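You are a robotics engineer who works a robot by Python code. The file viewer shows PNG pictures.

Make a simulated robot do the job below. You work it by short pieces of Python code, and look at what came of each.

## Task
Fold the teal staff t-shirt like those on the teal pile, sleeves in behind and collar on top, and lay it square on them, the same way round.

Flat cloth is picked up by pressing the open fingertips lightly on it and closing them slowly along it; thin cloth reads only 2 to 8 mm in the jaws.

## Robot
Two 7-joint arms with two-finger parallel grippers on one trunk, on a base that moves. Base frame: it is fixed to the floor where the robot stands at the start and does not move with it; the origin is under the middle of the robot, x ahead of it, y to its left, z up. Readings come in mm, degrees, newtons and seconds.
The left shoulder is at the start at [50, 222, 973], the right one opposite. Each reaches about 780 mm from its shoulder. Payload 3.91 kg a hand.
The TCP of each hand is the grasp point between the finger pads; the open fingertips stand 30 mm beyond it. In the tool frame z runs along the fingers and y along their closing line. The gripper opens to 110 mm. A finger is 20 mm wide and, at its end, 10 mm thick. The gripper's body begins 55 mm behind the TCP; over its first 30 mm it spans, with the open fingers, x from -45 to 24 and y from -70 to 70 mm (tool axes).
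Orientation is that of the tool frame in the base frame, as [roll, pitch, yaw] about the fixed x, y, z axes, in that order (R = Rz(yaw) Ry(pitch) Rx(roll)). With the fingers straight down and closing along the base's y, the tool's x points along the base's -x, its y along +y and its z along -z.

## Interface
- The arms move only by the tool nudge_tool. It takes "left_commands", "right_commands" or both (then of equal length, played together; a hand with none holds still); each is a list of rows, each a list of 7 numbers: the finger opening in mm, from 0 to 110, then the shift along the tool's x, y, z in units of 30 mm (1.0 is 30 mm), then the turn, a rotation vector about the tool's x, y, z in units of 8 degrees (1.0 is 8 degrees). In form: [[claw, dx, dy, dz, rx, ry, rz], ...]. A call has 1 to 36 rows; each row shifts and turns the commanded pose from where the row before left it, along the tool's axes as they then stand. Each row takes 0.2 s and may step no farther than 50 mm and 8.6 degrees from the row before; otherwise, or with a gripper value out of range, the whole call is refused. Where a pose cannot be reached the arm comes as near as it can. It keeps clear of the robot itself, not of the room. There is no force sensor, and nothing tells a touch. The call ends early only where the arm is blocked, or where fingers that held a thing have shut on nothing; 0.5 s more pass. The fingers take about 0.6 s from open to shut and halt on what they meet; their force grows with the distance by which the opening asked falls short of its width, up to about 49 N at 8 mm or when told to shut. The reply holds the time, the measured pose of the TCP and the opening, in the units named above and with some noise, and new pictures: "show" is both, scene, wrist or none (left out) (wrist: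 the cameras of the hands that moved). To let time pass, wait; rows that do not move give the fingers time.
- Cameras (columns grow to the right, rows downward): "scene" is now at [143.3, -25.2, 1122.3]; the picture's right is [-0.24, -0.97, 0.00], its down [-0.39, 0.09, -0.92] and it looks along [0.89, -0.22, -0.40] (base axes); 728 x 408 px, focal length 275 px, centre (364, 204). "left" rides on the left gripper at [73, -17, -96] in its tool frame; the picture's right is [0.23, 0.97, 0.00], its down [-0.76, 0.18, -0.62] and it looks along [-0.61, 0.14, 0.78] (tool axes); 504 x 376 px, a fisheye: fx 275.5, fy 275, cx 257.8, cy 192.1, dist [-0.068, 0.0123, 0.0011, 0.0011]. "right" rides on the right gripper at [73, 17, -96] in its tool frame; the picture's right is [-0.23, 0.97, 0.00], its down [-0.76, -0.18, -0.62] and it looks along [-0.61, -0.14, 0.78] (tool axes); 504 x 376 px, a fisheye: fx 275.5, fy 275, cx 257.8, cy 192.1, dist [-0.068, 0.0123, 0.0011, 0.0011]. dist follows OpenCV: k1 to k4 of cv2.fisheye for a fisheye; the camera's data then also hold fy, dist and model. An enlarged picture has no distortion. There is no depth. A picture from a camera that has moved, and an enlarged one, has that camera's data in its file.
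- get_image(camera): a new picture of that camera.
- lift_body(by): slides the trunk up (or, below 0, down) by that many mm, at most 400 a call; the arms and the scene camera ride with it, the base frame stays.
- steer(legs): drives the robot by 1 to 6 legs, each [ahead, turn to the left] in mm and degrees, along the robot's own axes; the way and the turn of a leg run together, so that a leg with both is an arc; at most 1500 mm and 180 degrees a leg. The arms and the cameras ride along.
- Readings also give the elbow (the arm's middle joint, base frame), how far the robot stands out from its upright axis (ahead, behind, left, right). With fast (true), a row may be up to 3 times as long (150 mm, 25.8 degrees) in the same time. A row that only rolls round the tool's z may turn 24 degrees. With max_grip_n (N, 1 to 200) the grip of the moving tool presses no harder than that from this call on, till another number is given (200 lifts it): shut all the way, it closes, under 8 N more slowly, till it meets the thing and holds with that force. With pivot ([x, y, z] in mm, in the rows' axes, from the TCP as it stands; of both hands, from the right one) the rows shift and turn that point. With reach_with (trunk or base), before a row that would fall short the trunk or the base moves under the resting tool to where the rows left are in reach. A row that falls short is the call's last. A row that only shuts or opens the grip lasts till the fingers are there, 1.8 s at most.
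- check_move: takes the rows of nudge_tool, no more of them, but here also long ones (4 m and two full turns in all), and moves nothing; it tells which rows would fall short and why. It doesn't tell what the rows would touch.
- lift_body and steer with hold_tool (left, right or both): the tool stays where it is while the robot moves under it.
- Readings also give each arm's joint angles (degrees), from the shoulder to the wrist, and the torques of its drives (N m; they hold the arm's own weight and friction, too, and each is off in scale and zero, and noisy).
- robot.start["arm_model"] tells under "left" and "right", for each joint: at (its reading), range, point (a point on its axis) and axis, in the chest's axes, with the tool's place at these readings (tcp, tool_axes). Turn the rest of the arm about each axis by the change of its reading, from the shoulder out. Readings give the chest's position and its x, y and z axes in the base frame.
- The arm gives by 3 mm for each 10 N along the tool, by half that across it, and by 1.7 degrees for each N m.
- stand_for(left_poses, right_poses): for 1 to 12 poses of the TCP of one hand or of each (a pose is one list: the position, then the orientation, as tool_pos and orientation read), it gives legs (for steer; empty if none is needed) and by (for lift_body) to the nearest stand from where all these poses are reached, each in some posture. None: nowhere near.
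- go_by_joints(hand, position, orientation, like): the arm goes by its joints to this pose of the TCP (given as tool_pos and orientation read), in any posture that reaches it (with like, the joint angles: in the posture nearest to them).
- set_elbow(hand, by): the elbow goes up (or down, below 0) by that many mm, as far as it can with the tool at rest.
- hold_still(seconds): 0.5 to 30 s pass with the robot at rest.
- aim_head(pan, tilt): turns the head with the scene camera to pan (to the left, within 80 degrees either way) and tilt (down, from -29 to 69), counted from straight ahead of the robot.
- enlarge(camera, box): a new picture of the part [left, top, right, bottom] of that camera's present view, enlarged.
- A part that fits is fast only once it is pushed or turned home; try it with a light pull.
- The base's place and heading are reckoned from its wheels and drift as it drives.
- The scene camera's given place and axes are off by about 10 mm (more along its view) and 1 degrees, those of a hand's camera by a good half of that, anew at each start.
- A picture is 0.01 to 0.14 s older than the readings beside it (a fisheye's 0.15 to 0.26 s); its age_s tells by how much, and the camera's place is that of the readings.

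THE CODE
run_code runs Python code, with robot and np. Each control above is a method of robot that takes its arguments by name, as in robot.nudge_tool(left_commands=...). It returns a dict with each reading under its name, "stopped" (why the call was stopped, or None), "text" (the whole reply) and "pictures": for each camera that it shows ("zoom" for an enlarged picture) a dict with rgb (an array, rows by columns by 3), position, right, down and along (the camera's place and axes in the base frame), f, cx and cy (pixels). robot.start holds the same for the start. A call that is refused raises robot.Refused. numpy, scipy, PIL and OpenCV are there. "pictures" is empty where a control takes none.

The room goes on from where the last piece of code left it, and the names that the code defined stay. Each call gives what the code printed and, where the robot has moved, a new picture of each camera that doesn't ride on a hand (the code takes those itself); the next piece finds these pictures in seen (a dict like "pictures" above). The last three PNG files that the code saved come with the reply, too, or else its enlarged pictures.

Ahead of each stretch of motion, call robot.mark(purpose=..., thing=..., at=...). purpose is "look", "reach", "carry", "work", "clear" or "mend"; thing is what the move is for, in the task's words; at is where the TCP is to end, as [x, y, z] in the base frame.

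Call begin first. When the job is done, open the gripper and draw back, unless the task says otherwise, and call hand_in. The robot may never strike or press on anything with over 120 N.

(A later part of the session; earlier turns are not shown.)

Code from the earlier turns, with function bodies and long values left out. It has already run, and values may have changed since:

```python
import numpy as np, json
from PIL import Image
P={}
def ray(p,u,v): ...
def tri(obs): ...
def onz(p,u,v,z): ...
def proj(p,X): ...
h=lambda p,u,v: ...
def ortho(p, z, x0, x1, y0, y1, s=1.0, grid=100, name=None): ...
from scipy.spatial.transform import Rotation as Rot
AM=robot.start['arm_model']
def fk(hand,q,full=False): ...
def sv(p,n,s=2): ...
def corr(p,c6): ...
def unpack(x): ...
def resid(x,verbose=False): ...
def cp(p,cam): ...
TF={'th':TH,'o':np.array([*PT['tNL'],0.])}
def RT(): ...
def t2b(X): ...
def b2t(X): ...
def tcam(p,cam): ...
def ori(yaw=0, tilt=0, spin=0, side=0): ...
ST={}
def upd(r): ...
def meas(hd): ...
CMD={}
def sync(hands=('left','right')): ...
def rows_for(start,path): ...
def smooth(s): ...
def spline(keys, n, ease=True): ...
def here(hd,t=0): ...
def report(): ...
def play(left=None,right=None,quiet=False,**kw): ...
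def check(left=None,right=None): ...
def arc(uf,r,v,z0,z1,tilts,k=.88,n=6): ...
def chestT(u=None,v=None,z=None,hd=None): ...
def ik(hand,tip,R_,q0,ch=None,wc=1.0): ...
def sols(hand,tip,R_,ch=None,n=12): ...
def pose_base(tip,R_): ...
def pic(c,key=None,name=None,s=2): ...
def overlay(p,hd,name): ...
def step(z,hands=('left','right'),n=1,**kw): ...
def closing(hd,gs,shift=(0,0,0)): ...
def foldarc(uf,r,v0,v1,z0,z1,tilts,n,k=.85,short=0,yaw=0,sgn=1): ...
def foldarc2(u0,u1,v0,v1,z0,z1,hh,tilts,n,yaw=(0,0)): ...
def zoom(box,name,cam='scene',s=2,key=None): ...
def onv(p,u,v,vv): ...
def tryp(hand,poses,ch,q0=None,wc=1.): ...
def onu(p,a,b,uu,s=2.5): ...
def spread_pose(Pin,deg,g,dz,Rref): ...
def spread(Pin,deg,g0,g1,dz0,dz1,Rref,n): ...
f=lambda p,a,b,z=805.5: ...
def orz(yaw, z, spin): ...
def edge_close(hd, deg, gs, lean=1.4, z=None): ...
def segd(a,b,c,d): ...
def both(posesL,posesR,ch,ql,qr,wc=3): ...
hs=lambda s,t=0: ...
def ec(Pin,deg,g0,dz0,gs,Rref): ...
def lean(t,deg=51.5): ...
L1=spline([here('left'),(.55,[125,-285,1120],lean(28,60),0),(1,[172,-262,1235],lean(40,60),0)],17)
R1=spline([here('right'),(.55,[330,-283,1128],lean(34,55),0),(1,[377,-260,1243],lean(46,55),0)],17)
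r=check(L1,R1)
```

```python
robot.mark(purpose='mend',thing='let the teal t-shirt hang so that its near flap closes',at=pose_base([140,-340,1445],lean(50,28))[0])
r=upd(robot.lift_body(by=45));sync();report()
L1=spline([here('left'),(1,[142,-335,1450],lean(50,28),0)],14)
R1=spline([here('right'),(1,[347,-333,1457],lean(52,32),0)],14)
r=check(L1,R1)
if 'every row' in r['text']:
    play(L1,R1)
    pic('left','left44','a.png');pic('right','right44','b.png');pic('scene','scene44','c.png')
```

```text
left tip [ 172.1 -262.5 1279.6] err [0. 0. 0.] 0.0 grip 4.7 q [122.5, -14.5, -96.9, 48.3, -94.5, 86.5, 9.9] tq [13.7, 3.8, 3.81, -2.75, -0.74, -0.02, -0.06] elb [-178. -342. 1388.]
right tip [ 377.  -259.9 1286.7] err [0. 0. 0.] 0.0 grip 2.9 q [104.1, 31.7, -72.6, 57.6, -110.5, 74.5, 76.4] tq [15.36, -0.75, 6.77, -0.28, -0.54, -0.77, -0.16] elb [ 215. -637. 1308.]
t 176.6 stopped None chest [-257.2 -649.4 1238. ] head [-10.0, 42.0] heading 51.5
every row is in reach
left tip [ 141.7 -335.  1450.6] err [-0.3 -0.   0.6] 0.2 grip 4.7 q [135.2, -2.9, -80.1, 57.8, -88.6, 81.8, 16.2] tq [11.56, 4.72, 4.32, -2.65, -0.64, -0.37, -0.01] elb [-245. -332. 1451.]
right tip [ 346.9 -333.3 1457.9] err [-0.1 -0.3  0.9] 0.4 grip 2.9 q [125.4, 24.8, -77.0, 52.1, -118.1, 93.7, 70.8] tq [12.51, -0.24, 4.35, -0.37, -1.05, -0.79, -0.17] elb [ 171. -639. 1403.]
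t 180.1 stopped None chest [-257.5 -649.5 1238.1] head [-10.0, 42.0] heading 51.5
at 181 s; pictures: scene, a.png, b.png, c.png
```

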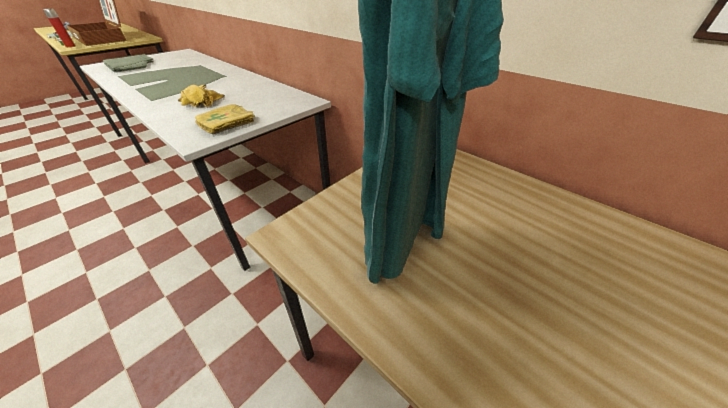

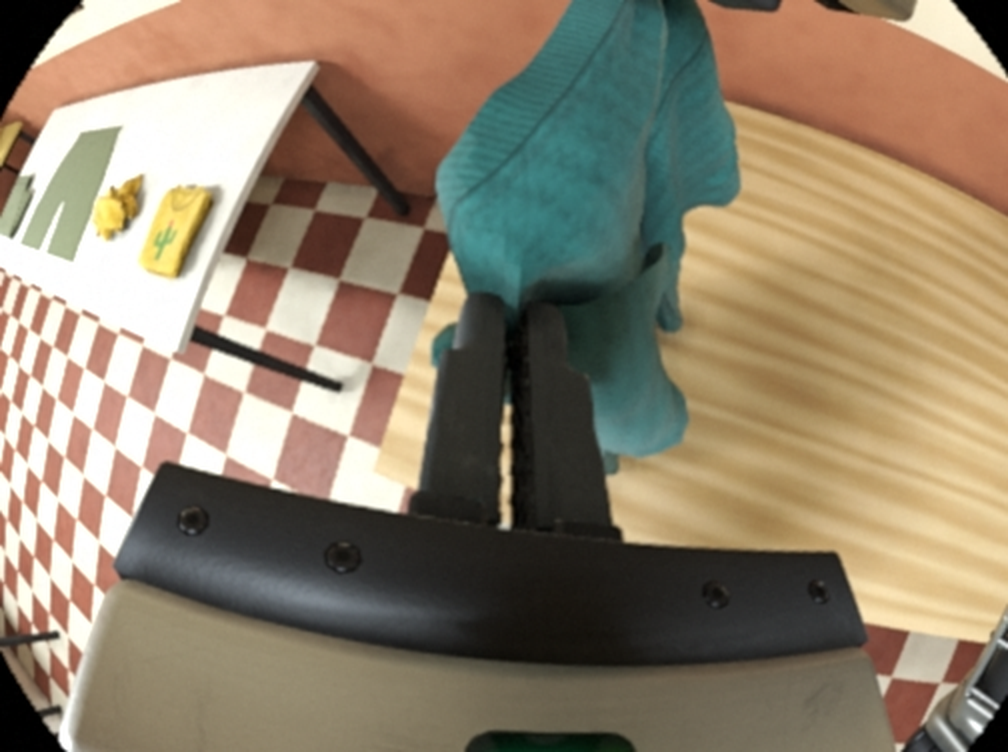

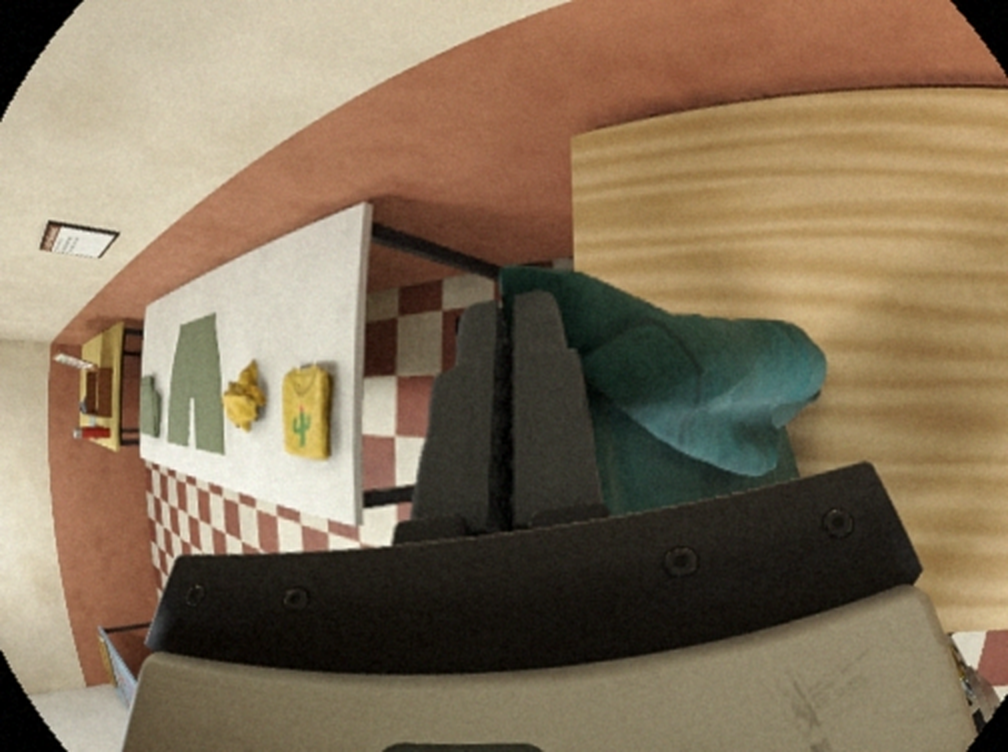

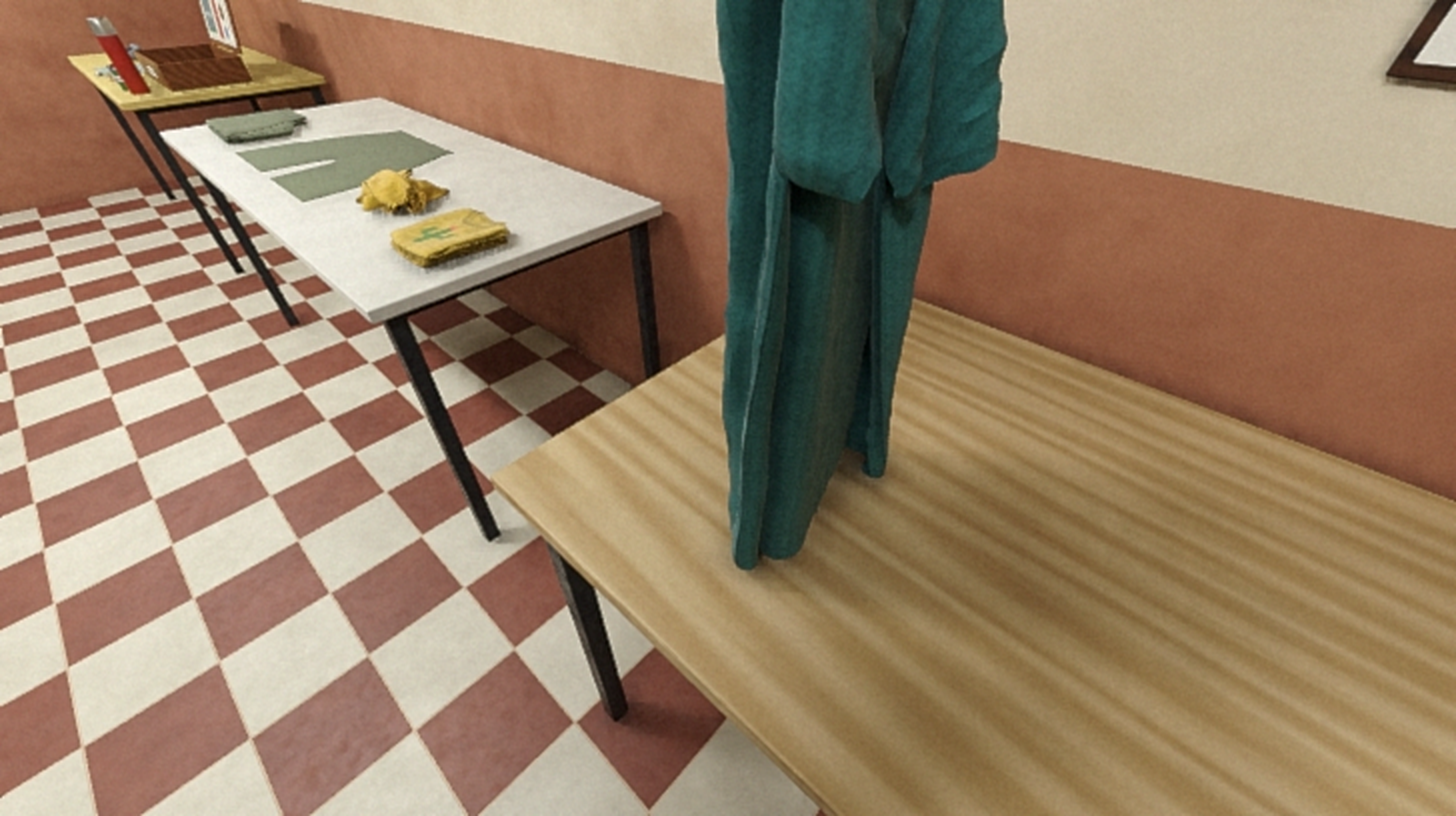

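```python
print(ST.keys()); report()
p=pic('scene','hang_s','a.png',2)
pl=pic('left','hang_l','b.png',2)
pr=pic('right','hang_r','c.png',2)
```

```text
dict_keys(['left_tool_pos', 'left_orientation', 'right_tool_pos', 'right_orientation', 'chest position', 'chest axes', 'stopped', 'time_s', 'left_grip_width', 'left_joint angles', 'left_joint torques', 'left_elbow', 'right_grip_width', 'right_joint angles', 'right_joint torques', 'right_elbow', 'trunk travel left (down, up)', 'robot x, y, heading', 'stands out', 'head pan, tilt', "left joints allow a turn about the tool's z of", "right joints allow a turn about the tool's z of"])
left tip [ 141.7 -335.  1450.6] err [-0.3 -0.   0.6] 0.2 grip 4.7 q [135.2, -2.9, -80.1, 57.8, -88.6, 81.8, 16.2] tq [11.56, 4.72, 4.32, -2.65, -0.64, -0.37, -0.01] elb [-245. -332. 1451.]
right tip [ 346.9 -333.3 1457.9] err [-0.1 -0.3  0.9] 0.4 grip 2.9 q [125.4, 24.8, -77.0, 52.1, -118.1, 93.7, 70.8] tq [12.51, -0.24, 4.35, -0.37, -1.05, -0.79, -0.17] elb [ 171. -639. 1403.]
t 180.1 stopped None chest [-257.5 -649.5 1238.1] head [-10.0, 42.0] heading 51.5
at 183 s; pictures: a.png, b.png, c.png
```

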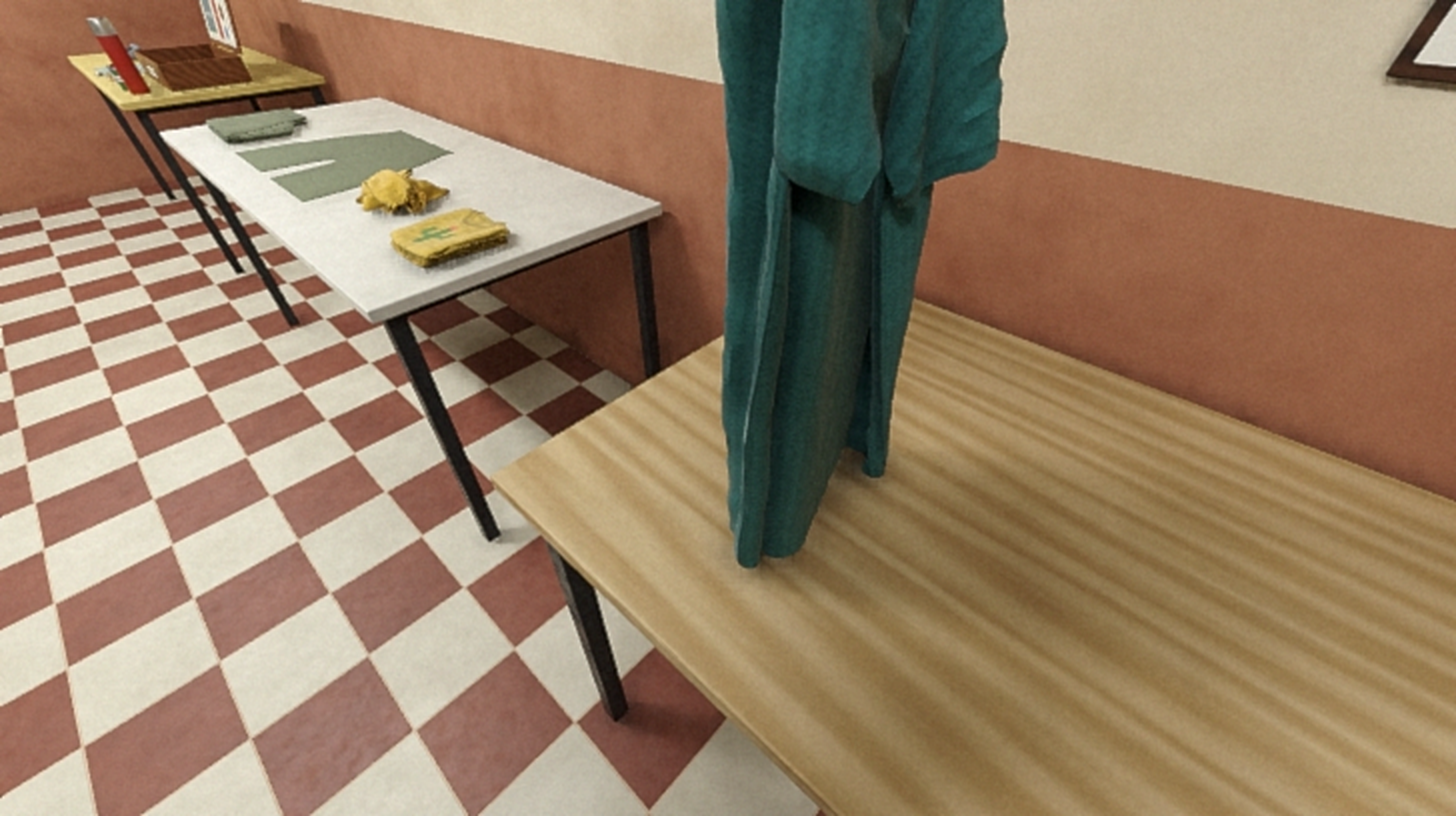

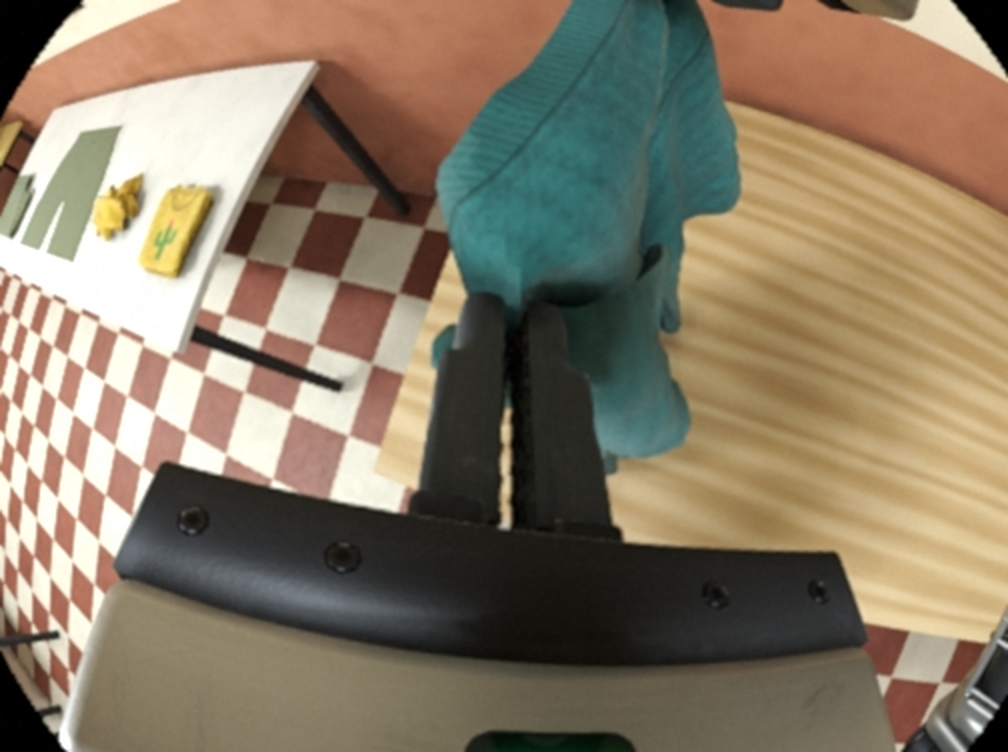

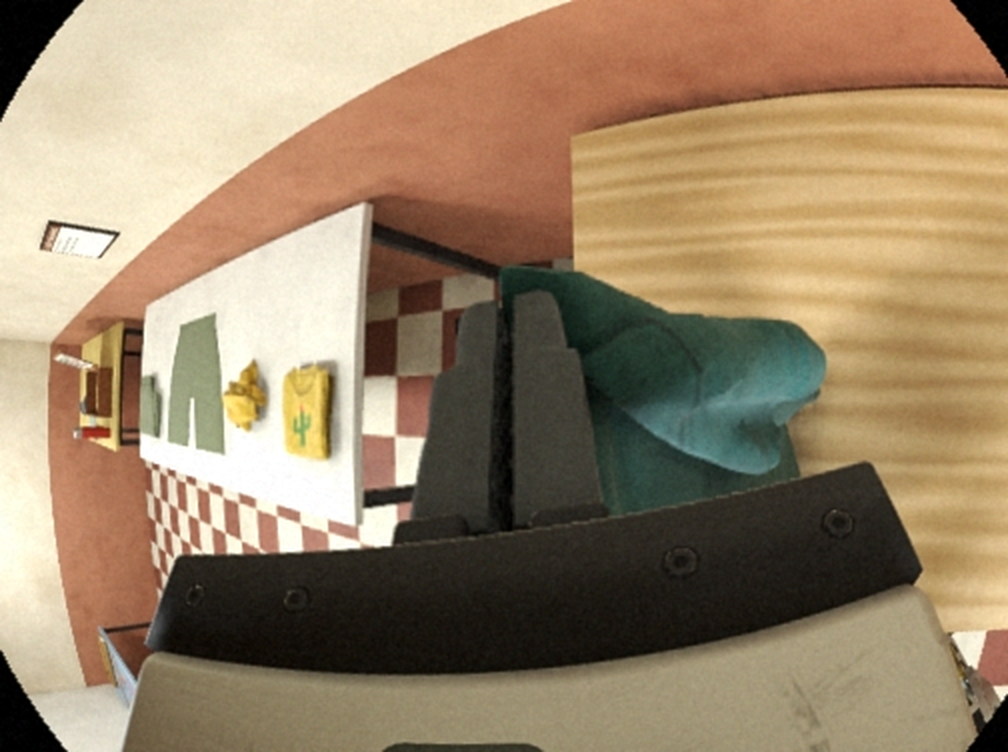

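```python
z1=zoom([335,170,475,300],'a.png',s=2,key='hz1')
z2=zoom([335,0,515,140],'b.png',s=2,key='hz2')
for n in ['a.png','b.png']:
    im=np.array(Image.open(n)).astype(float);im=255*(im/255)**0.6;Image.fromarray(im.astype(np.uint8)).save(n)
print(tcam(P['hang_s'],'s')['position'],z1['rgb'].shape)
```

```text
[-157.51899825 -568.290391   1353.92780983] (408, 728, 3)
at 183 s; pictures: a.png, b.png
```

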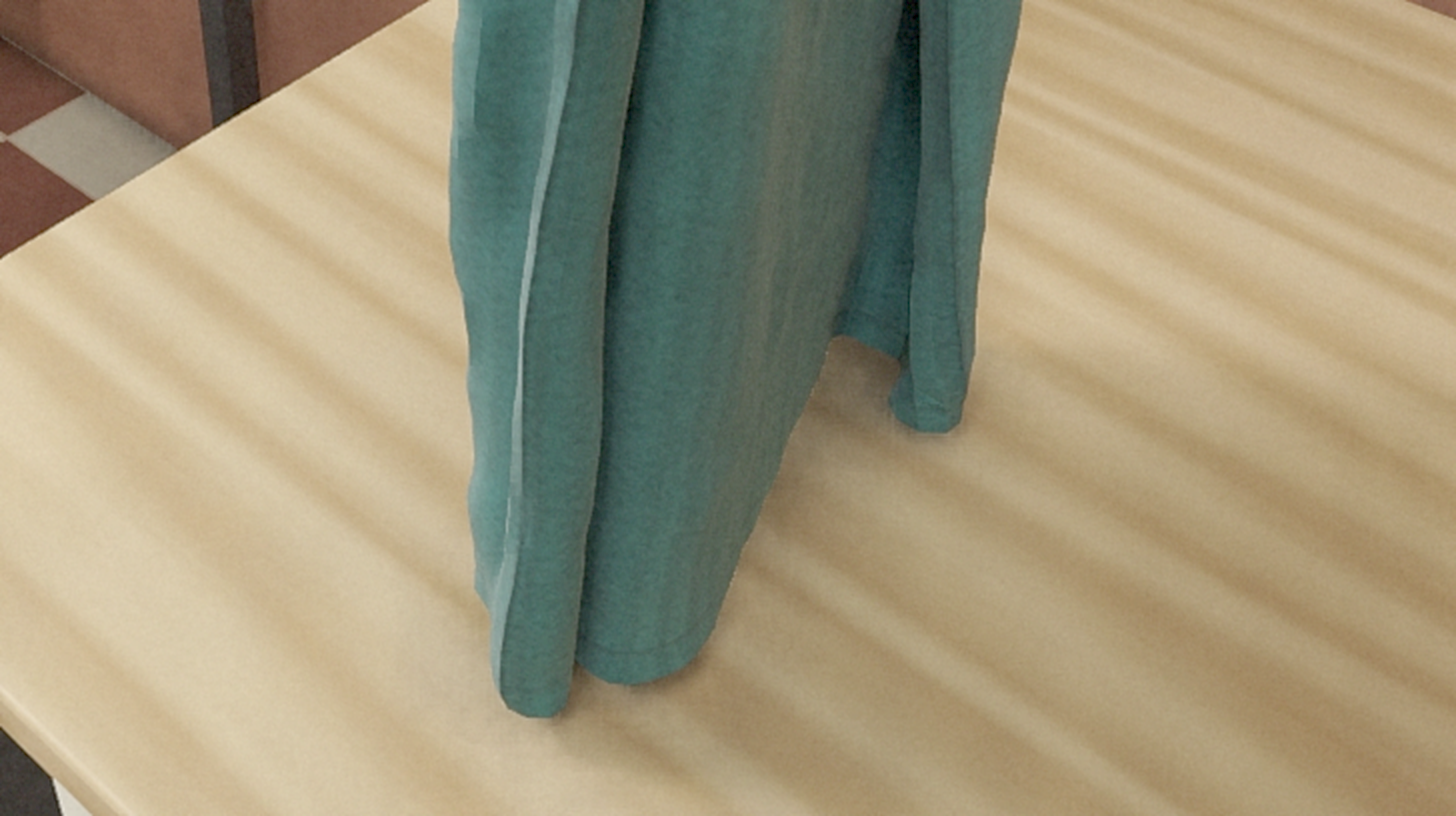

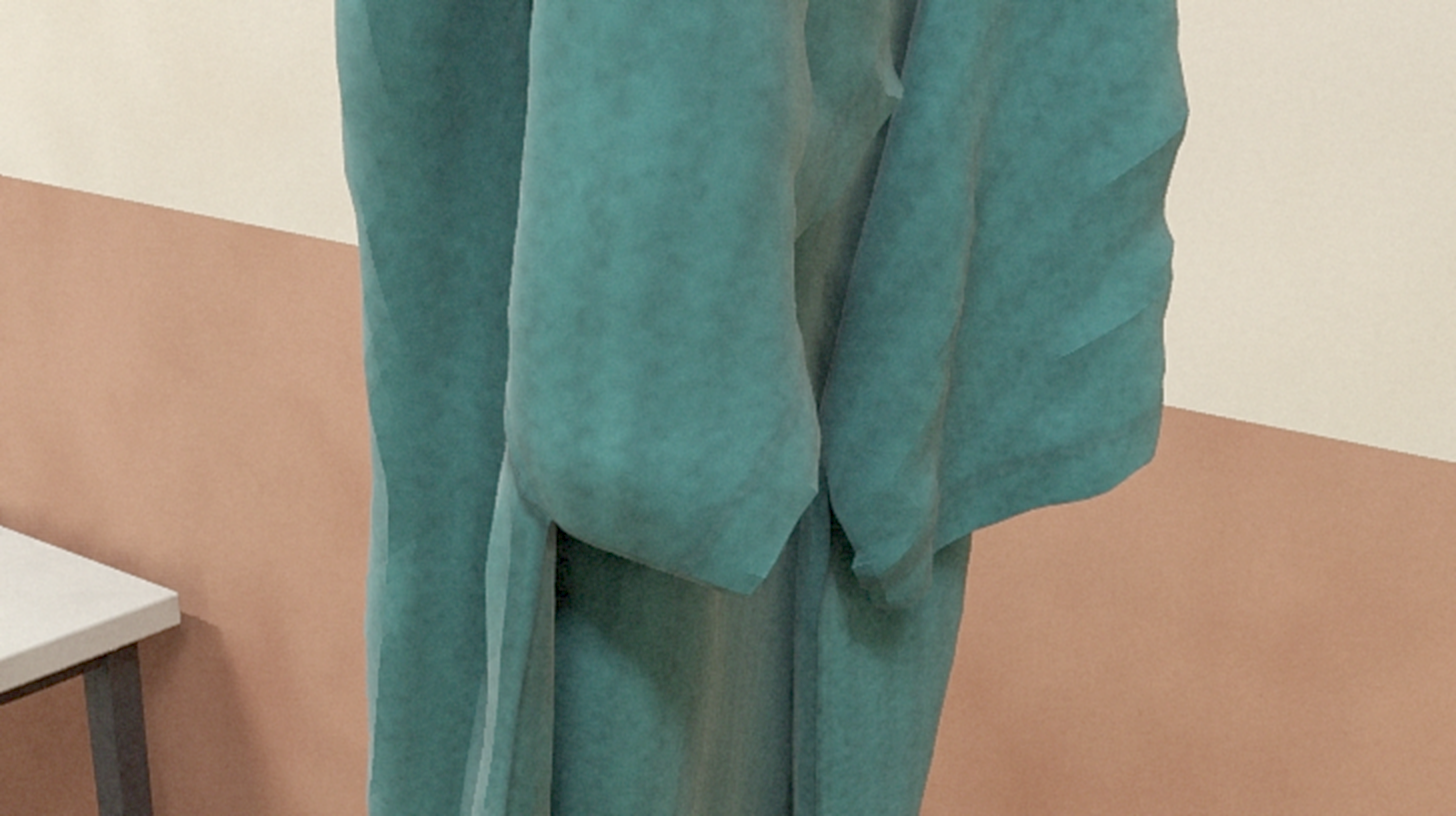

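```python
q=tcam(P['hz1'],'s')
for z in (815,835):
  print('z',z)
  for n,(x,y) in dict(leftedge=(478,590),nb0=(500,700),nb1=(530,716),nb2=(570,700),body0=(580,665),body1=(630,685),body2=(710,640),body3=(780,470),body4=(835,335),f0=(900,358),f1=(892,410),f2=(930,432),f3=(965,410)).items():
    print('  ',n,onz(q,x/2,y/2,z).round())
ql=tcam(P['hang_l'],'l');qs=tcam(P['hang_s'],'s')
# left cam sees far flap bottom and near bulge
print(tri([(q,930/2,432/2),(ql,672/2,330/2)]))
print(tri([(q,530/2,716/2),(ql,612/2,470/2)]))
```

```text
z 815
   leftedge [ 147. -306.  815.]
   nb0 [ 116. -344.  815.]
   nb1 [ 118. -356.  815.]
   nb2 [ 133. -363.  815.]
   body0 [ 147. -356.  815.]
   body1 [ 152. -375.  815.]
   body2 [ 187. -385.  815.]
   body3 [ 273. -358.  815.]
   body4 [ 354. -333.  815.]
   f0 [ 361. -361.  815.]
   f1 [ 332. -375.  815.]
   f2 [ 332. -393.  815.]
   f3 [ 353. -398.  815.]
z 835
   leftedge [ 135. -316.  835.]
   nb0 [ 106. -352.  835.]
   nb1 [ 108. -364.  835.]
   nb2 [ 122. -370.  835.]
   body0 [ 135. -364.  835.]
   body1 [ 141. -382.  835.]
   body2 [ 174. -392.  835.]
   body3 [ 257. -366.  835.]
   body4 [ 335. -341.  835.]
   f0 [ 342. -369.  835.]
   f1 [ 314. -382.  835.]
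   f2 [ 314. -400.  835.]
   f3 [ 334. -404.  835.]
(array([ 344.3, -387. ,  800.8]), [1.7, 1.7])
(array([ 118.4, -356.4,  814.7]), [0.4, 0.4])
at 183 s; pictures: none, as the robot has not moved
```

```python
print(ST['stands out'],ST['trunk travel left (down, up)'],ST['robot x, y, heading'])
print(AM['left']['range'],AM['left']['point'],AM['left']['tcp'])
c0,h0=chestT();print(c0,h0)
def Rzd(a): return Rot.from_euler('z',a,degrees=True).as_matrix()
def ln(t,s):
    # fingers lean t toward +u and s toward +v (as angles), closing line about along v
    return orz(0,[np.tan(np.radians(t)),np.tan(np.radians(s)),-1],180)
qL=np.array(ST['left_joint angles']);qR=np.array(ST['right_joint angles'])
for h,v0 in[(20,-800),(30,-740)]:
    print('heading',h)
    ql,qr=qL,qR
    for s,t,sl,cz in[(0,48,-15,1238),(.15,42,-10,1238),(.3,35,0,1238),(.5,25,10,1238),(.7,20,20,1238),(.85,15,25,1150),(1,15,30,1080)]:
        v=v0+640*s;z=1450-640*s
        ql,qr=both([((175,v,z),ln(t,sl))],[((380,v,z),ln(t+5,sl))],(np.array([c0[0],c0[1],cz]),h),ql,qr)
```

```text
[630.0, 290.0, 290.0, 400.0] [-480.0, 2.0] [271.6, -318.7, 59.0]
[[-66.0, 170.0], [-23.0, 147.0], [-147.0, 147.0], [2.0, 144.0], [-164.0, 164.0], [-115.0, 115.0], [-172.0, 172.0]] [[50.0, 157.8, 0.0], [50.0, 222.2, 0.0], [89.5, 244.8, 76.8], [190.1, 279.4, 257.1], [242.5, 209.5, 292.6], [338.6, 43.6, 332.5], [338.6, 43.6, 277.5]] [338.6, 43.5, 142.5]
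[-257.45683058 -649.52627836 1238.1       ] 51.55345618317421
heading 20
[ 175 -800 1450] L [154. -23. -90.  47. -63.  70.  61.] 16.4 0 | R [ 140.   42.  -98.   75. -108.   96.   42.] 0.0 19 gap 74 wl [ 215. -177.  345.] el [165.  87. 240.]
[ 175. -704. 1354.] L [137.  -8. -83.  75. -81.  78.  71.] 0.0 15 | R [ 132.   35. -103.   81. -103.   92.   59.] 0.0 23 gap 104 wl [ 260. -122.  278.] el [248. 159. 214.]
[ 175. -608. 1258.] L [128.   4. -90.  93. -85.  79.  73.] 0.0 27 | R [ 121.   27. -101.   79. -101.   84.   70.] 0.0 31 gap 135 wl [302. -66. 200.] el [284. 222. 185.]
[ 175. -480. 1130.] L [ 116.   17. -101.  104.  -93.   79.   67.] 0.0 36 | R [ 103.   10.  -97.   60. -102.   74.   72.] 0.0 33 gap 156 wl [366.  10.  89.] el [312. 292. 124.]
[ 175. -352. 1002.] L [  98.   29. -108.  104. -113.   80.   59.] 0.0 35 | R [  85.  -20.  -89.    9. -100.   53.   52.] 10.0 3 gap 132 wl [417.  89. -40.] el [318. 350.  33.]
[ 175. -256.  906.] L [  96.   37. -107.   97. -115.   82.   44.] 0.0 33 | R [ 82. -23. -90.  10. -97.  40.  55.] 64.4 0 gap 141 wl [461. 155. -50.] el [300. 384.  19.]
[ 175 -160  810] L [  89.   43. -104.   88. -124.   78.   33.] 0.0 37 | R [  77.  -23.  -90.   16. -103.   27.   63.] 125.7 0 gap 159 wl [490. 228. -84.] el [280. 412. -10.]
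heading 30
[ 175 -740 1450] L [155. -23. -89.  46. -56.  69.  52.] 4.8 0 | R [ 144.   46. -102.   80. -110.  103.   47.] 0.0 12 gap 76 wl [ 209. -175.  353.] el [161.  87. 242.]
[ 175. -644. 1354.] L [135.  -7. -81.  76. -80.  74.  63.] 0.0 16 | R [ 136.   38. -107.   84. -104.   97.   65.] 0.0 18 gap 113 wl [ 265. -114.  278.] el [256. 166. 208.]
[ 175. -548. 1258.] L [125.   4. -88.  91. -85.  75.  62.] 0.0 27 | R [ 123.   31. -104.   80. -102.   88.   75.] 0.0 27 gap 141 wl [316. -65. 200.] el [293. 221. 173.]
[ 175. -420. 1130.] L [112.  15. -99.  97. -94.  77.  54.] 0.0 38 | R [ 103.   15.  -98.   60. -103.   76.   77.] 0.0 38 gap 161 wl [392.  -2.  89.] el [322. 278. 108.]
[ 175. -292. 1002.] L [  95.   23. -104.   92. -114.   76.   44.] 0.0 39 | R [  85.  -15.  -90.    9. -101.   53.   57.] 13.4 7 gap 142 wl [456.  67. -40.] el [331. 320.  20.]
[ 175. -196.  906.] L [  93.   26. -104.   80. -114.   76.   30.] 0.0 39 | R [  82.  -18.  -88.    8. -100.   39.   59.] 70.3 5 gap 148 wl [511. 124. -50.] el [325. 337.   8.]
[ 175 -100  810] L [  87.   29. -102.   67. -120.   70.   18.] 0.0 44 | R [  78.  -21.  -90.    8. -101.   26.   64.] 133.4 2 gap 161 wl [553. 192. -84.] el [320. 349. -18.]
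at 183 s; pictures: none, as the robot has not moved
```

```python
def baseT():
    x,y,th=ST['robot x, y, heading'];return b2t([x,y,0])[:2],th-TF['th']
def ride(pose,dh):
    b,_=baseT();b=np.array([b[0],b[1],0]);Q=Rzd(dh)
    return (Q@(np.array(pose[0],float)-b)+b,Q@pose[1])+tuple(pose[2:])
def mk(H,v0,un=180):
    dh=H-baseT()[1]
    L0=ride(CMD['left'],dh);R0_=ride(CMD['right'],dh)
    kl=[(0,L0[0],L0[1],0),(.35,(un+40,v0,1452),ln(45,-22),0),(.6,(un+15,v0+35,1412),ln(42,-16),0),(1,(un,v0+130,1325),ln(36,-5),0)]
    kr=[(0,R0_[0],R0_[1],0),(.35,(un+245,v0,1462),ln(50,-10),0),(.6,(un+220,v0+35,1426),ln(47,-6),0),(1,(un+205,v0+130,1330),ln(40,0),0)]
    return dh,spline(kl,22),spline(kr,22)
for H,v0 in[(15,-790),(10,-810),(5,-830)]:
    dh,pl_,pr_=mk(H,v0)
    print('H',H,ride(CMD['left'],dh)[0].round(),ride(CMD['right'],dh)[0].round())
    check([ride(p,-dh) for p in pl_],[ride(p,-dh) for p in pr_])
    both([p[:2] for p in pl_[3::6]],[p[:2] for p in pr_[3::6]],(c0,H),qL,qR)
print('second part')
for H,b in[(55,(-170,-520)),(62,(-170,-520)),(55,(-200,-570))]:
    ql,qr=np.array([ 116.,17,-101,104,-93,79,67]),np.array([103.,10,-97,60,-102,74,72])
    print(H,b)
    for v,z,t,sl,cz in[(-480,1130,25,10,1238),(-380,1030,20,10,1238),(-270,920,15,10,1200),(-160,810,10,10,1150)]:
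        ql,qr=both([((180,v,z),ln(t,sl))],[((385,v,z),ln(t+5,sl))],(np.array([b[0],b[1],cz]),H),ql,qr)
```

```text
H 15 [ 252. -634. 1450.] [ 418. -754. 1457.]
left hand would fall short: row 4, 5, 6, 7 (row 4: the arm would meet the robot's body; short by 5.0 mm and 1.0 degrees; another posture of the arm reaches the last pose; with reach_with the robot looks for a place from which the rows are in reach)
[ 240. -726. 1452.] L [141. -19. -83.  37. -79.  81.  28.] 0.2 4 | R [ 133.   26.  -95.   49. -104.   87.   55.] 0.0 28 gap 103 wl [ 317. -125.  361.] el [222. 104. 213.]
[ 210. -783. 1443.] L [146. -23. -89.  37. -65.  76.  55.] 4.9 0 | R [ 134.   26.  -96.   49. -103.   89.   32.] 0.0 26 gap 72 wl [ 287. -152.  355.] el [199.  87. 221.]
[ 186. -720. 1378.] L [138.  -9. -84.  66. -77.  81.  67.] 0.1 14 | R [131.  27. -98.  64. -97.  89.  47.] 0.0 26 gap 108 wl [ 285. -115.  308.] el [243. 155. 218.]
[ 180. -660. 1325.] L [134.   1. -87.  82. -79.  82.  70.] 0.0 24 | R [126.  23. -99.  67. -96.  86.  56.] 0.0 29 gap 126 wl [299. -75. 264.] el [263. 206. 208.]
H 10 [ 252. -678. 1450.] [ 406. -813. 1457.]
left hand would fall short: row 5, 6, 7 (row 5: the arm would meet the robot's body; short by 16.0 mm and 5.0 degrees; another posture of the arm reaches the last pose; with reach_with the robot looks for a place from which the rows are in reach)
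[ 240. -756. 1452.] L [140. -18. -83.  38. -81.  81.  29.] 0.2 5 | R [ 132.   22.  -94.   44. -103.   85.   53.] 0.0 30 gap 94 wl [ 324. -119.  360.] el [226. 110. 213.]
[ 210. -803. 1443.] L [145. -23. -89.  36. -68.  78.  57.] 3.5 0 | R [ 131.   20.  -94.   42. -101.   86.   27.] 0.0 29 gap 62 wl [ 296. -148.  356.] el [202.  87. 218.]
[ 186. -740. 1378.] L [138.  -8. -85.  66. -78.  83.  70.] 0.1 15 | R [129.  23. -96.  59. -96.  87.  44.] 0.0 28 gap 101 wl [ 291. -110.  308.] el [243. 161. 219.]
[ 180. -680. 1325.] L [135.   2. -88.  83. -79.  84.  74.] 0.0 25 | R [124.  19. -97.  63. -95.  84.  53.] 0.0 31 gap 120 wl [301. -68. 264.] el [261. 213. 211.]
H 5 [ 247. -723. 1450.] [ 390. -870. 1457.]
left hand would fall short: row 5, 6 (row 5: the arm would meet the other arm; short by 12.0 mm and 5.0 degrees; another posture of the arm reaches the last pose; with reach_with the robot looks for a place from which the rows are in reach)
right hand would fall short: row 6 (row 6: the arm would meet the other arm; short by 4.0 mm and 3.0 degrees; no clear posture reaches the last pose from here; it does with the base 200.0 mm ahead and 0.0 to the left; it does with the tool turned by [14.0, 19.0, 19.0] degrees about the base axes; with reach_with the robot looks for a place from which the rows are in reach)
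[ 238. -787. 1452.] L [139. -17. -84.  39. -82.  81.  30.] 0.1 6 | R [ 131.   19.  -94.   40. -103.   84.   51.] 0.0 31 gap 94 wl [ 331. -112.  359.] el [230. 116. 213.]
[ 210. -823. 1443.] L [144. -23. -89.  34. -72.  81.  59.] 2.4 0 | R [ 130.   12.  -92.   32. -100.   84.   21.] 0.1 30 gap 44 wl [ 307. -143.  357.] el [207.  87. 215.]
[ 186. -760. 1378.] L [139.  -7. -86.  66. -79.  85.  73.] 0.1 16 | R [128.  18. -95.  54. -96.  85.  39.] 0.0 30 gap 92 wl [ 298. -104.  308.] el [243. 166. 220.]
[ 180. -700. 1325.] L [136.   3. -89.  83. -79.  85.  78.] 0.0 26 | R [123.  15. -96.  58. -94.  83.  48.] 0.0 32 gap 112 wl [304. -62. 264.] el [258. 219. 213.]
second part
55 (-170, -520)
[ 180 -480 1130] L [128. -23. -90.  95. -84.  64.  67.] 24.4 0 | R [ 30. 115. -22. 134. -98.  73.  93.] 0.1 10 gap 144 wl [ 167. -176.   91.] el [260.  87. 163.]
[ 180 -380 1030] L [ 100.  -19.  -97.   93. -103.   77.   59.] 0.1 4 | R [  82.   77.  -84.  122. -118.   85.  101.] 0.0 22 gap 174 wl [ 243. -166.   -4.] el [322. 107.  44.]
[ 180 -270  920] L [  87.   -7. -101.   86. -110.   75.   43.] 0.0 16 | R [  81.   55.  -93.   99. -118.   76.  104.] 0.0 39 gap 179 wl [ 343. -119.  -71.] el [342. 165. -18.]
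[ 180 -160  810] L [  79.   -2. -100.   69. -110.   71.   21.] 0.0 21 | R [  78.   32.  -94.   64. -111.   66.   94.] 0.0 49 gap 183 wl [ 443.  -71. -127.] el [340. 191. -61.]
62 (-170, -520)
[ 180 -480 1130] L [132. -23. -90.  97. -81.  55.  63.] 42.2 0 | R [ 56. 120. -46. 138. -98.  76.  89.] 0.1 6 gap 126 wl [ 153. -172.   93.] el [248.  87. 178.]
[ 180 -380 1030] L [  89.  -23.  -90.   89. -113.   84.   51.] 6.1 0 | R [  36.   90.  -38.  128. -118.   83.  102.] 0.1 16 gap 178 wl [ 224. -186.   -5.] el [316.  87.  -6.]
[ 180 -270  920] L [  85.  -15.  -98.   79. -111.   75.   36.] 0.1 8 | R [  76.   67.  -87.  106. -120.   77.  105.] 0.0 38 gap 179 wl [ 326. -159.  -71.] el [331. 126. -30.]
[ 180 -160  810] L [  77.  -12.  -98.   58. -111.   72.   14.] 0.1 11 | R [  76.   44.  -92.   74. -113.   67.   98.] 0.0 48 gap 183 wl [ 431. -124. -127.] el [328. 139. -69.]
55 (-200, -570)
[ 180 -480 1130] L [118. -23. -90.  87. -90.  72.  58.] 10.1 0 | R [  92.   86.  -75.  124. -111.   96.   89.] 0.0 19 gap 174 wl [ 215. -190.   89.] el [284.  87. 126.]
[ 180 -380 1030] L [  97.  -16.  -97.   85. -104.   75.   49.] 0.1 7 | R [  89.   68.  -91.  109. -117.   82.   99.] 0.0 33 gap 174 wl [ 302. -162.   -4.] el [329. 123.  34.]
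[ 180 -270  920] L [  86.   -7.  -99.   74. -108.   73.   31.] 0.0 16 | R [  84.   46.  -95.   82. -114.   72.   97.] 0.0 43 gap 179 wl [ 401. -114.  -71.] el [342. 164. -25.]
[ 180 -160  810] L [  77.   -8.  -96.   48. -108.   69.    6.] 0.1 15 | R [  77.   15.  -92.   32. -104.   63.   76.] 0.0 30 gap 173 wl [ 501.  -67. -127.] el [334. 161. -66.]
at 183 s; pictures: scene
```

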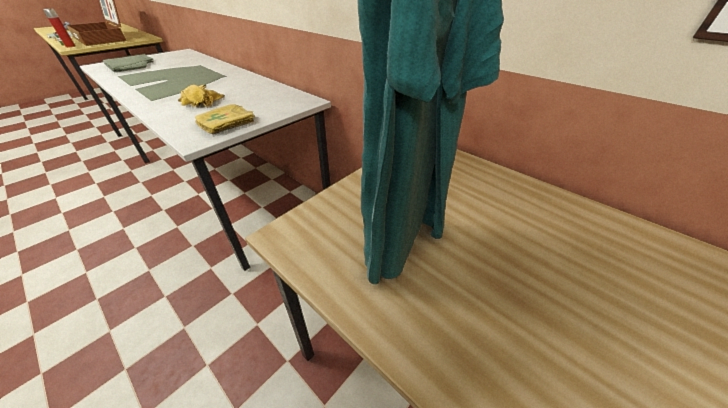

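```python
def mk(H,v0,un=180,sl=-26):
    dh=H-baseT()[1]
    L0=ride(CMD['left'],dh);R0_=ride(CMD['right'],dh)
    kl=[(0,L0[0],L0[1],0),(.3,(un+50,v0,1452),ln(47,sl),0),(.58,(un+20,v0+35,1412),ln(44,sl+4),0),(1,(un,v0+130,1325),ln(36,-8),0)]
    kr=[(0,R0_[0],R0_[1],0),(.3,(un+255,v0,1462),ln(50,-8),0),(.58,(un+225,v0+35,1426),ln(47,-5),0),(1,(un+205,v0+130,1330),ln(40,0),0)]
    return dh,spline(kl,22),spline(kr,22)
for H,v0 in[(12,-775),(10,-775),(8,-785)]:
    dh,pl_,pr_=mk(H,v0)
    print('H',H,ride(CMD['left'],dh)[0].round(),ride(CMD['right'],dh)[0].round())
    kl=[(0,pl_[-1][0],pl_[-1][1],0),(1,(180,-425,1100),ln(25,18),0)];kr=[(0,pr_[-1][0],pr_[-1][1],0),(1,(385,-425,1102),ln(30,22),0)]
    check([ride(p,-dh) for p in pl_+spline(kl,12)],[ride(p,-dh) for p in pr_+spline(kr,12)])
```

```text
H 12 [ 252. -661. 1450.] [ 412. -789. 1457.]
left hand would fall short: row 5, 6 (row 5: the arm would meet the other arm; short by 6.0 mm and 3.0 degrees; another posture of the arm reaches the last pose; with reach_with the robot looks for a place from which the rows are in reach)
right hand would fall short: row 6 (row 6: the arm would meet the other arm; short by 2.0 mm and 4.0 degrees; another posture of the arm reaches the last pose; with reach_with the robot looks for a place from which the rows are in reach)
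H 10 [ 252. -678. 1450.] [ 406. -813. 1457.]
every row is in reach
H 8 [ 250. -696. 1450.] [ 400. -836. 1457.]
left hand would fall short: row 5, 6 (row 5: the arm would meet the other arm; short by 10.0 mm and 5.0 degrees; another posture of the arm reaches the last pose; with reach_with the robot looks for a place from which the rows are in reach)
right hand would fall short: row 5, 6, 31, 32, 33, 34 (row 5: the arm would meet the other arm; short by 4.0 mm and 3.0 degrees; another posture of the arm reaches the last pose; with reach_with the robot looks for a place from which the rows are in reach)
at 183 s; pictures: scene
```

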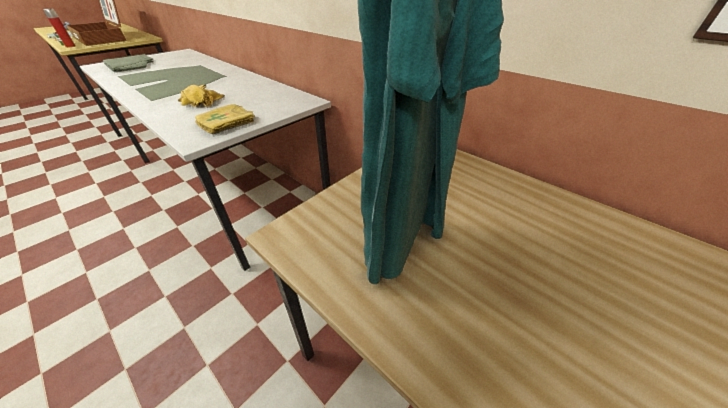

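```python
dh=10-baseT()[1]
robot.mark(purpose='mend',thing='teal staff t-shirt',at=pose_base(*ride(CMD['left'],dh))[0])
r=upd(robot.steer(legs=[[0,float(dh)]]));sync();report();print(baseT())
sv(r['pictures']['scene'],'a.png',2)
```

```text
left tip [ 250.6 -673.2 1450.7] err [0. 0. 0.] 0.0 grip 4.3 q [135.2, -3.0, -80.1, 57.6, -88.6, 81.8, 16.3] tq [10.79, 4.57, 4.24, -2.43, -0.63, -0.48, -0.07] elb [ -40. -419. 1451.]
right tip [ 407.1 -805.6 1458. ] err [0. 0. 0.] 0.0 grip 2.9 q [125.3, 24.6, -77.0, 51.8, -118.1, 93.6, 70.7] tq [12.26, -0.64, 4.47, -0.49, -1.1, -0.72, -0.12] elb [  73. -922. 1403.]
t 185.4 stopped None chest [-257.3 -649.3 1238.1] head [-10.0, 42.0] heading 10.6
(array([-258.97768004, -648.82128409]), np.float64(10.583804101242094))
at 186 s; pictures: scene, a.png
```

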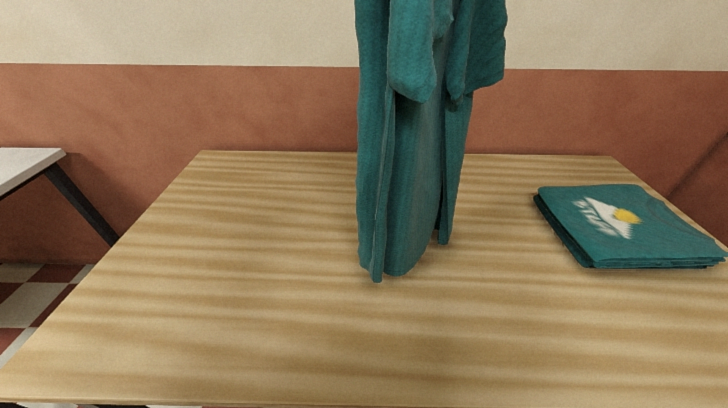

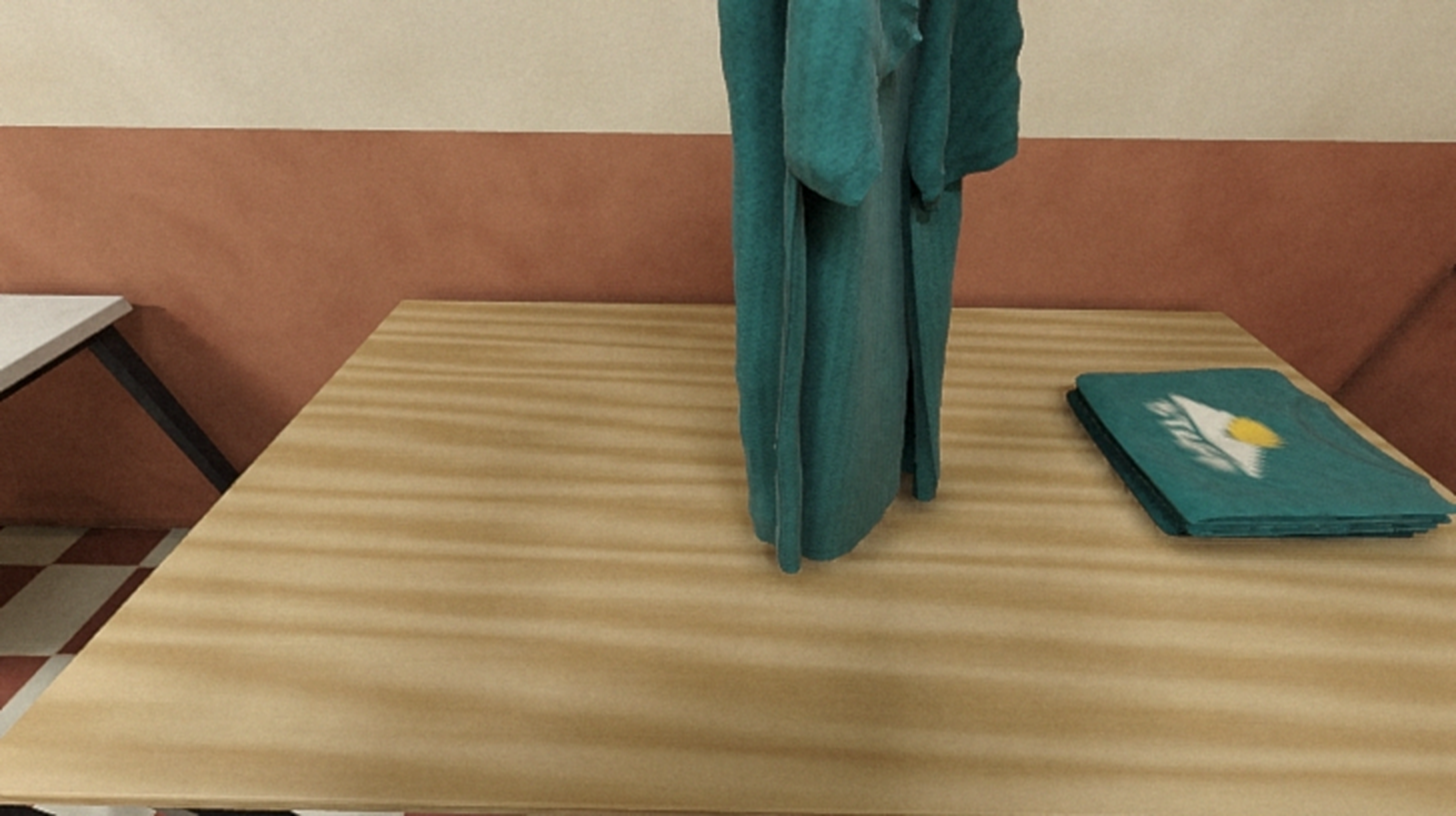

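```python
dh,pl_,pr_=mk(baseT()[1],-760)
r=check(pl_,pr_)
if 'every row' in r['text']:
    robot.mark(purpose='mend',thing='teal staff t-shirt',at=pose_base(*pl_[-1][:2])[0])
    play(pl_,pr_)
    p=pic('scene','ld1','a.png',2)
    zoom([270,170,470,310],'b.png',s=2,key='ld1z')
```

```text
every row is in reach
STOPPED time_s: 191.0
left_tool_pos: [755.4, -325.9, 1470.7]
left_orientation: [-173.2, -48.4, -18.7]
left_grip_width: 4.3
left_joint angles: [136.3, -12.3, -78.3, 46.6, -86.5, 81.5, 33.4]
left_joint torques: [10.99, 5.03, 3.49, -2.49, -0.58, -0.57, -0.02]
left_elbow: [460.0, -108.0, 1448.0]
right_tool_pos: [943.0, -362.5, 1479.6]
right_orientation: [-160.9, -48.2, -24.6]
right_grip_width: 2.9
right_joint angles: [126.0, 17.3, -78.5, 39.2, -116.7, 89.6, 49.6]
right_joint torques: [12.89, -1.21, 3.55, -0.37, -0.81, -0.72, -0.14]
right_elbow: [630.0, -507.0, 1412.0]
left joints allow a turn about the tool's z of: [200.0, -140.0]
right joints allow a turn about the tool's z of: [120.0, -220.0]
trunk travel left (down, up): [-480.0, 2.0]
robot x, y, heading: [268.9, -316.6, 18.1]
stands out: [660.0, 290.0, 290.0, 360.0]
chest position: [270.7, -317.1, 1238.1]
chest axes: [[0.9504, 0.3109, -0.0002], [-0.3109, 0.9504, 0.0], [0.0002, 0.0, 1.0]]
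head pan, tilt: [-10.0, 42.0]
stopped in row 6 (left hand): the arm was blocked (arm near the other arm); the commanded pose is now the measured one
left tip [ 243.7 -728.3 1450.9] err [ 63.7 -98.3 125.9] 25.1 grip 4.3 q [136.3, -12.3, -78.3, 46.6, -86.5, 81.5, 33.4] tq [10.99, 5.03, 3.49, -2.49, -0.58, -0.57, -0.02] elb [ -42. -467. 1448.]
right tip [ 426.4 -785.4 1460.7] err [  41.4 -155.4  130.7] 24.5 grip 2.9 q [126.0, 17.3, -78.5, 39.2, -116.7, 89.6, 49.6] tq [12.89, -1.21, 3.55, -0.37, -0.81, -0.72, -0.14] elb [  74. -885. 1412.]
t 191.0 stopped stopped in row 6 (left hand): the arm was blocked (arm near the other arm); the commanded pose is now the measured one chest [-257.3 -649.6 1238.1] head [-10.0, 42.0] heading 10.6
at 192 s; pictures: scene, a.png, b.png
```

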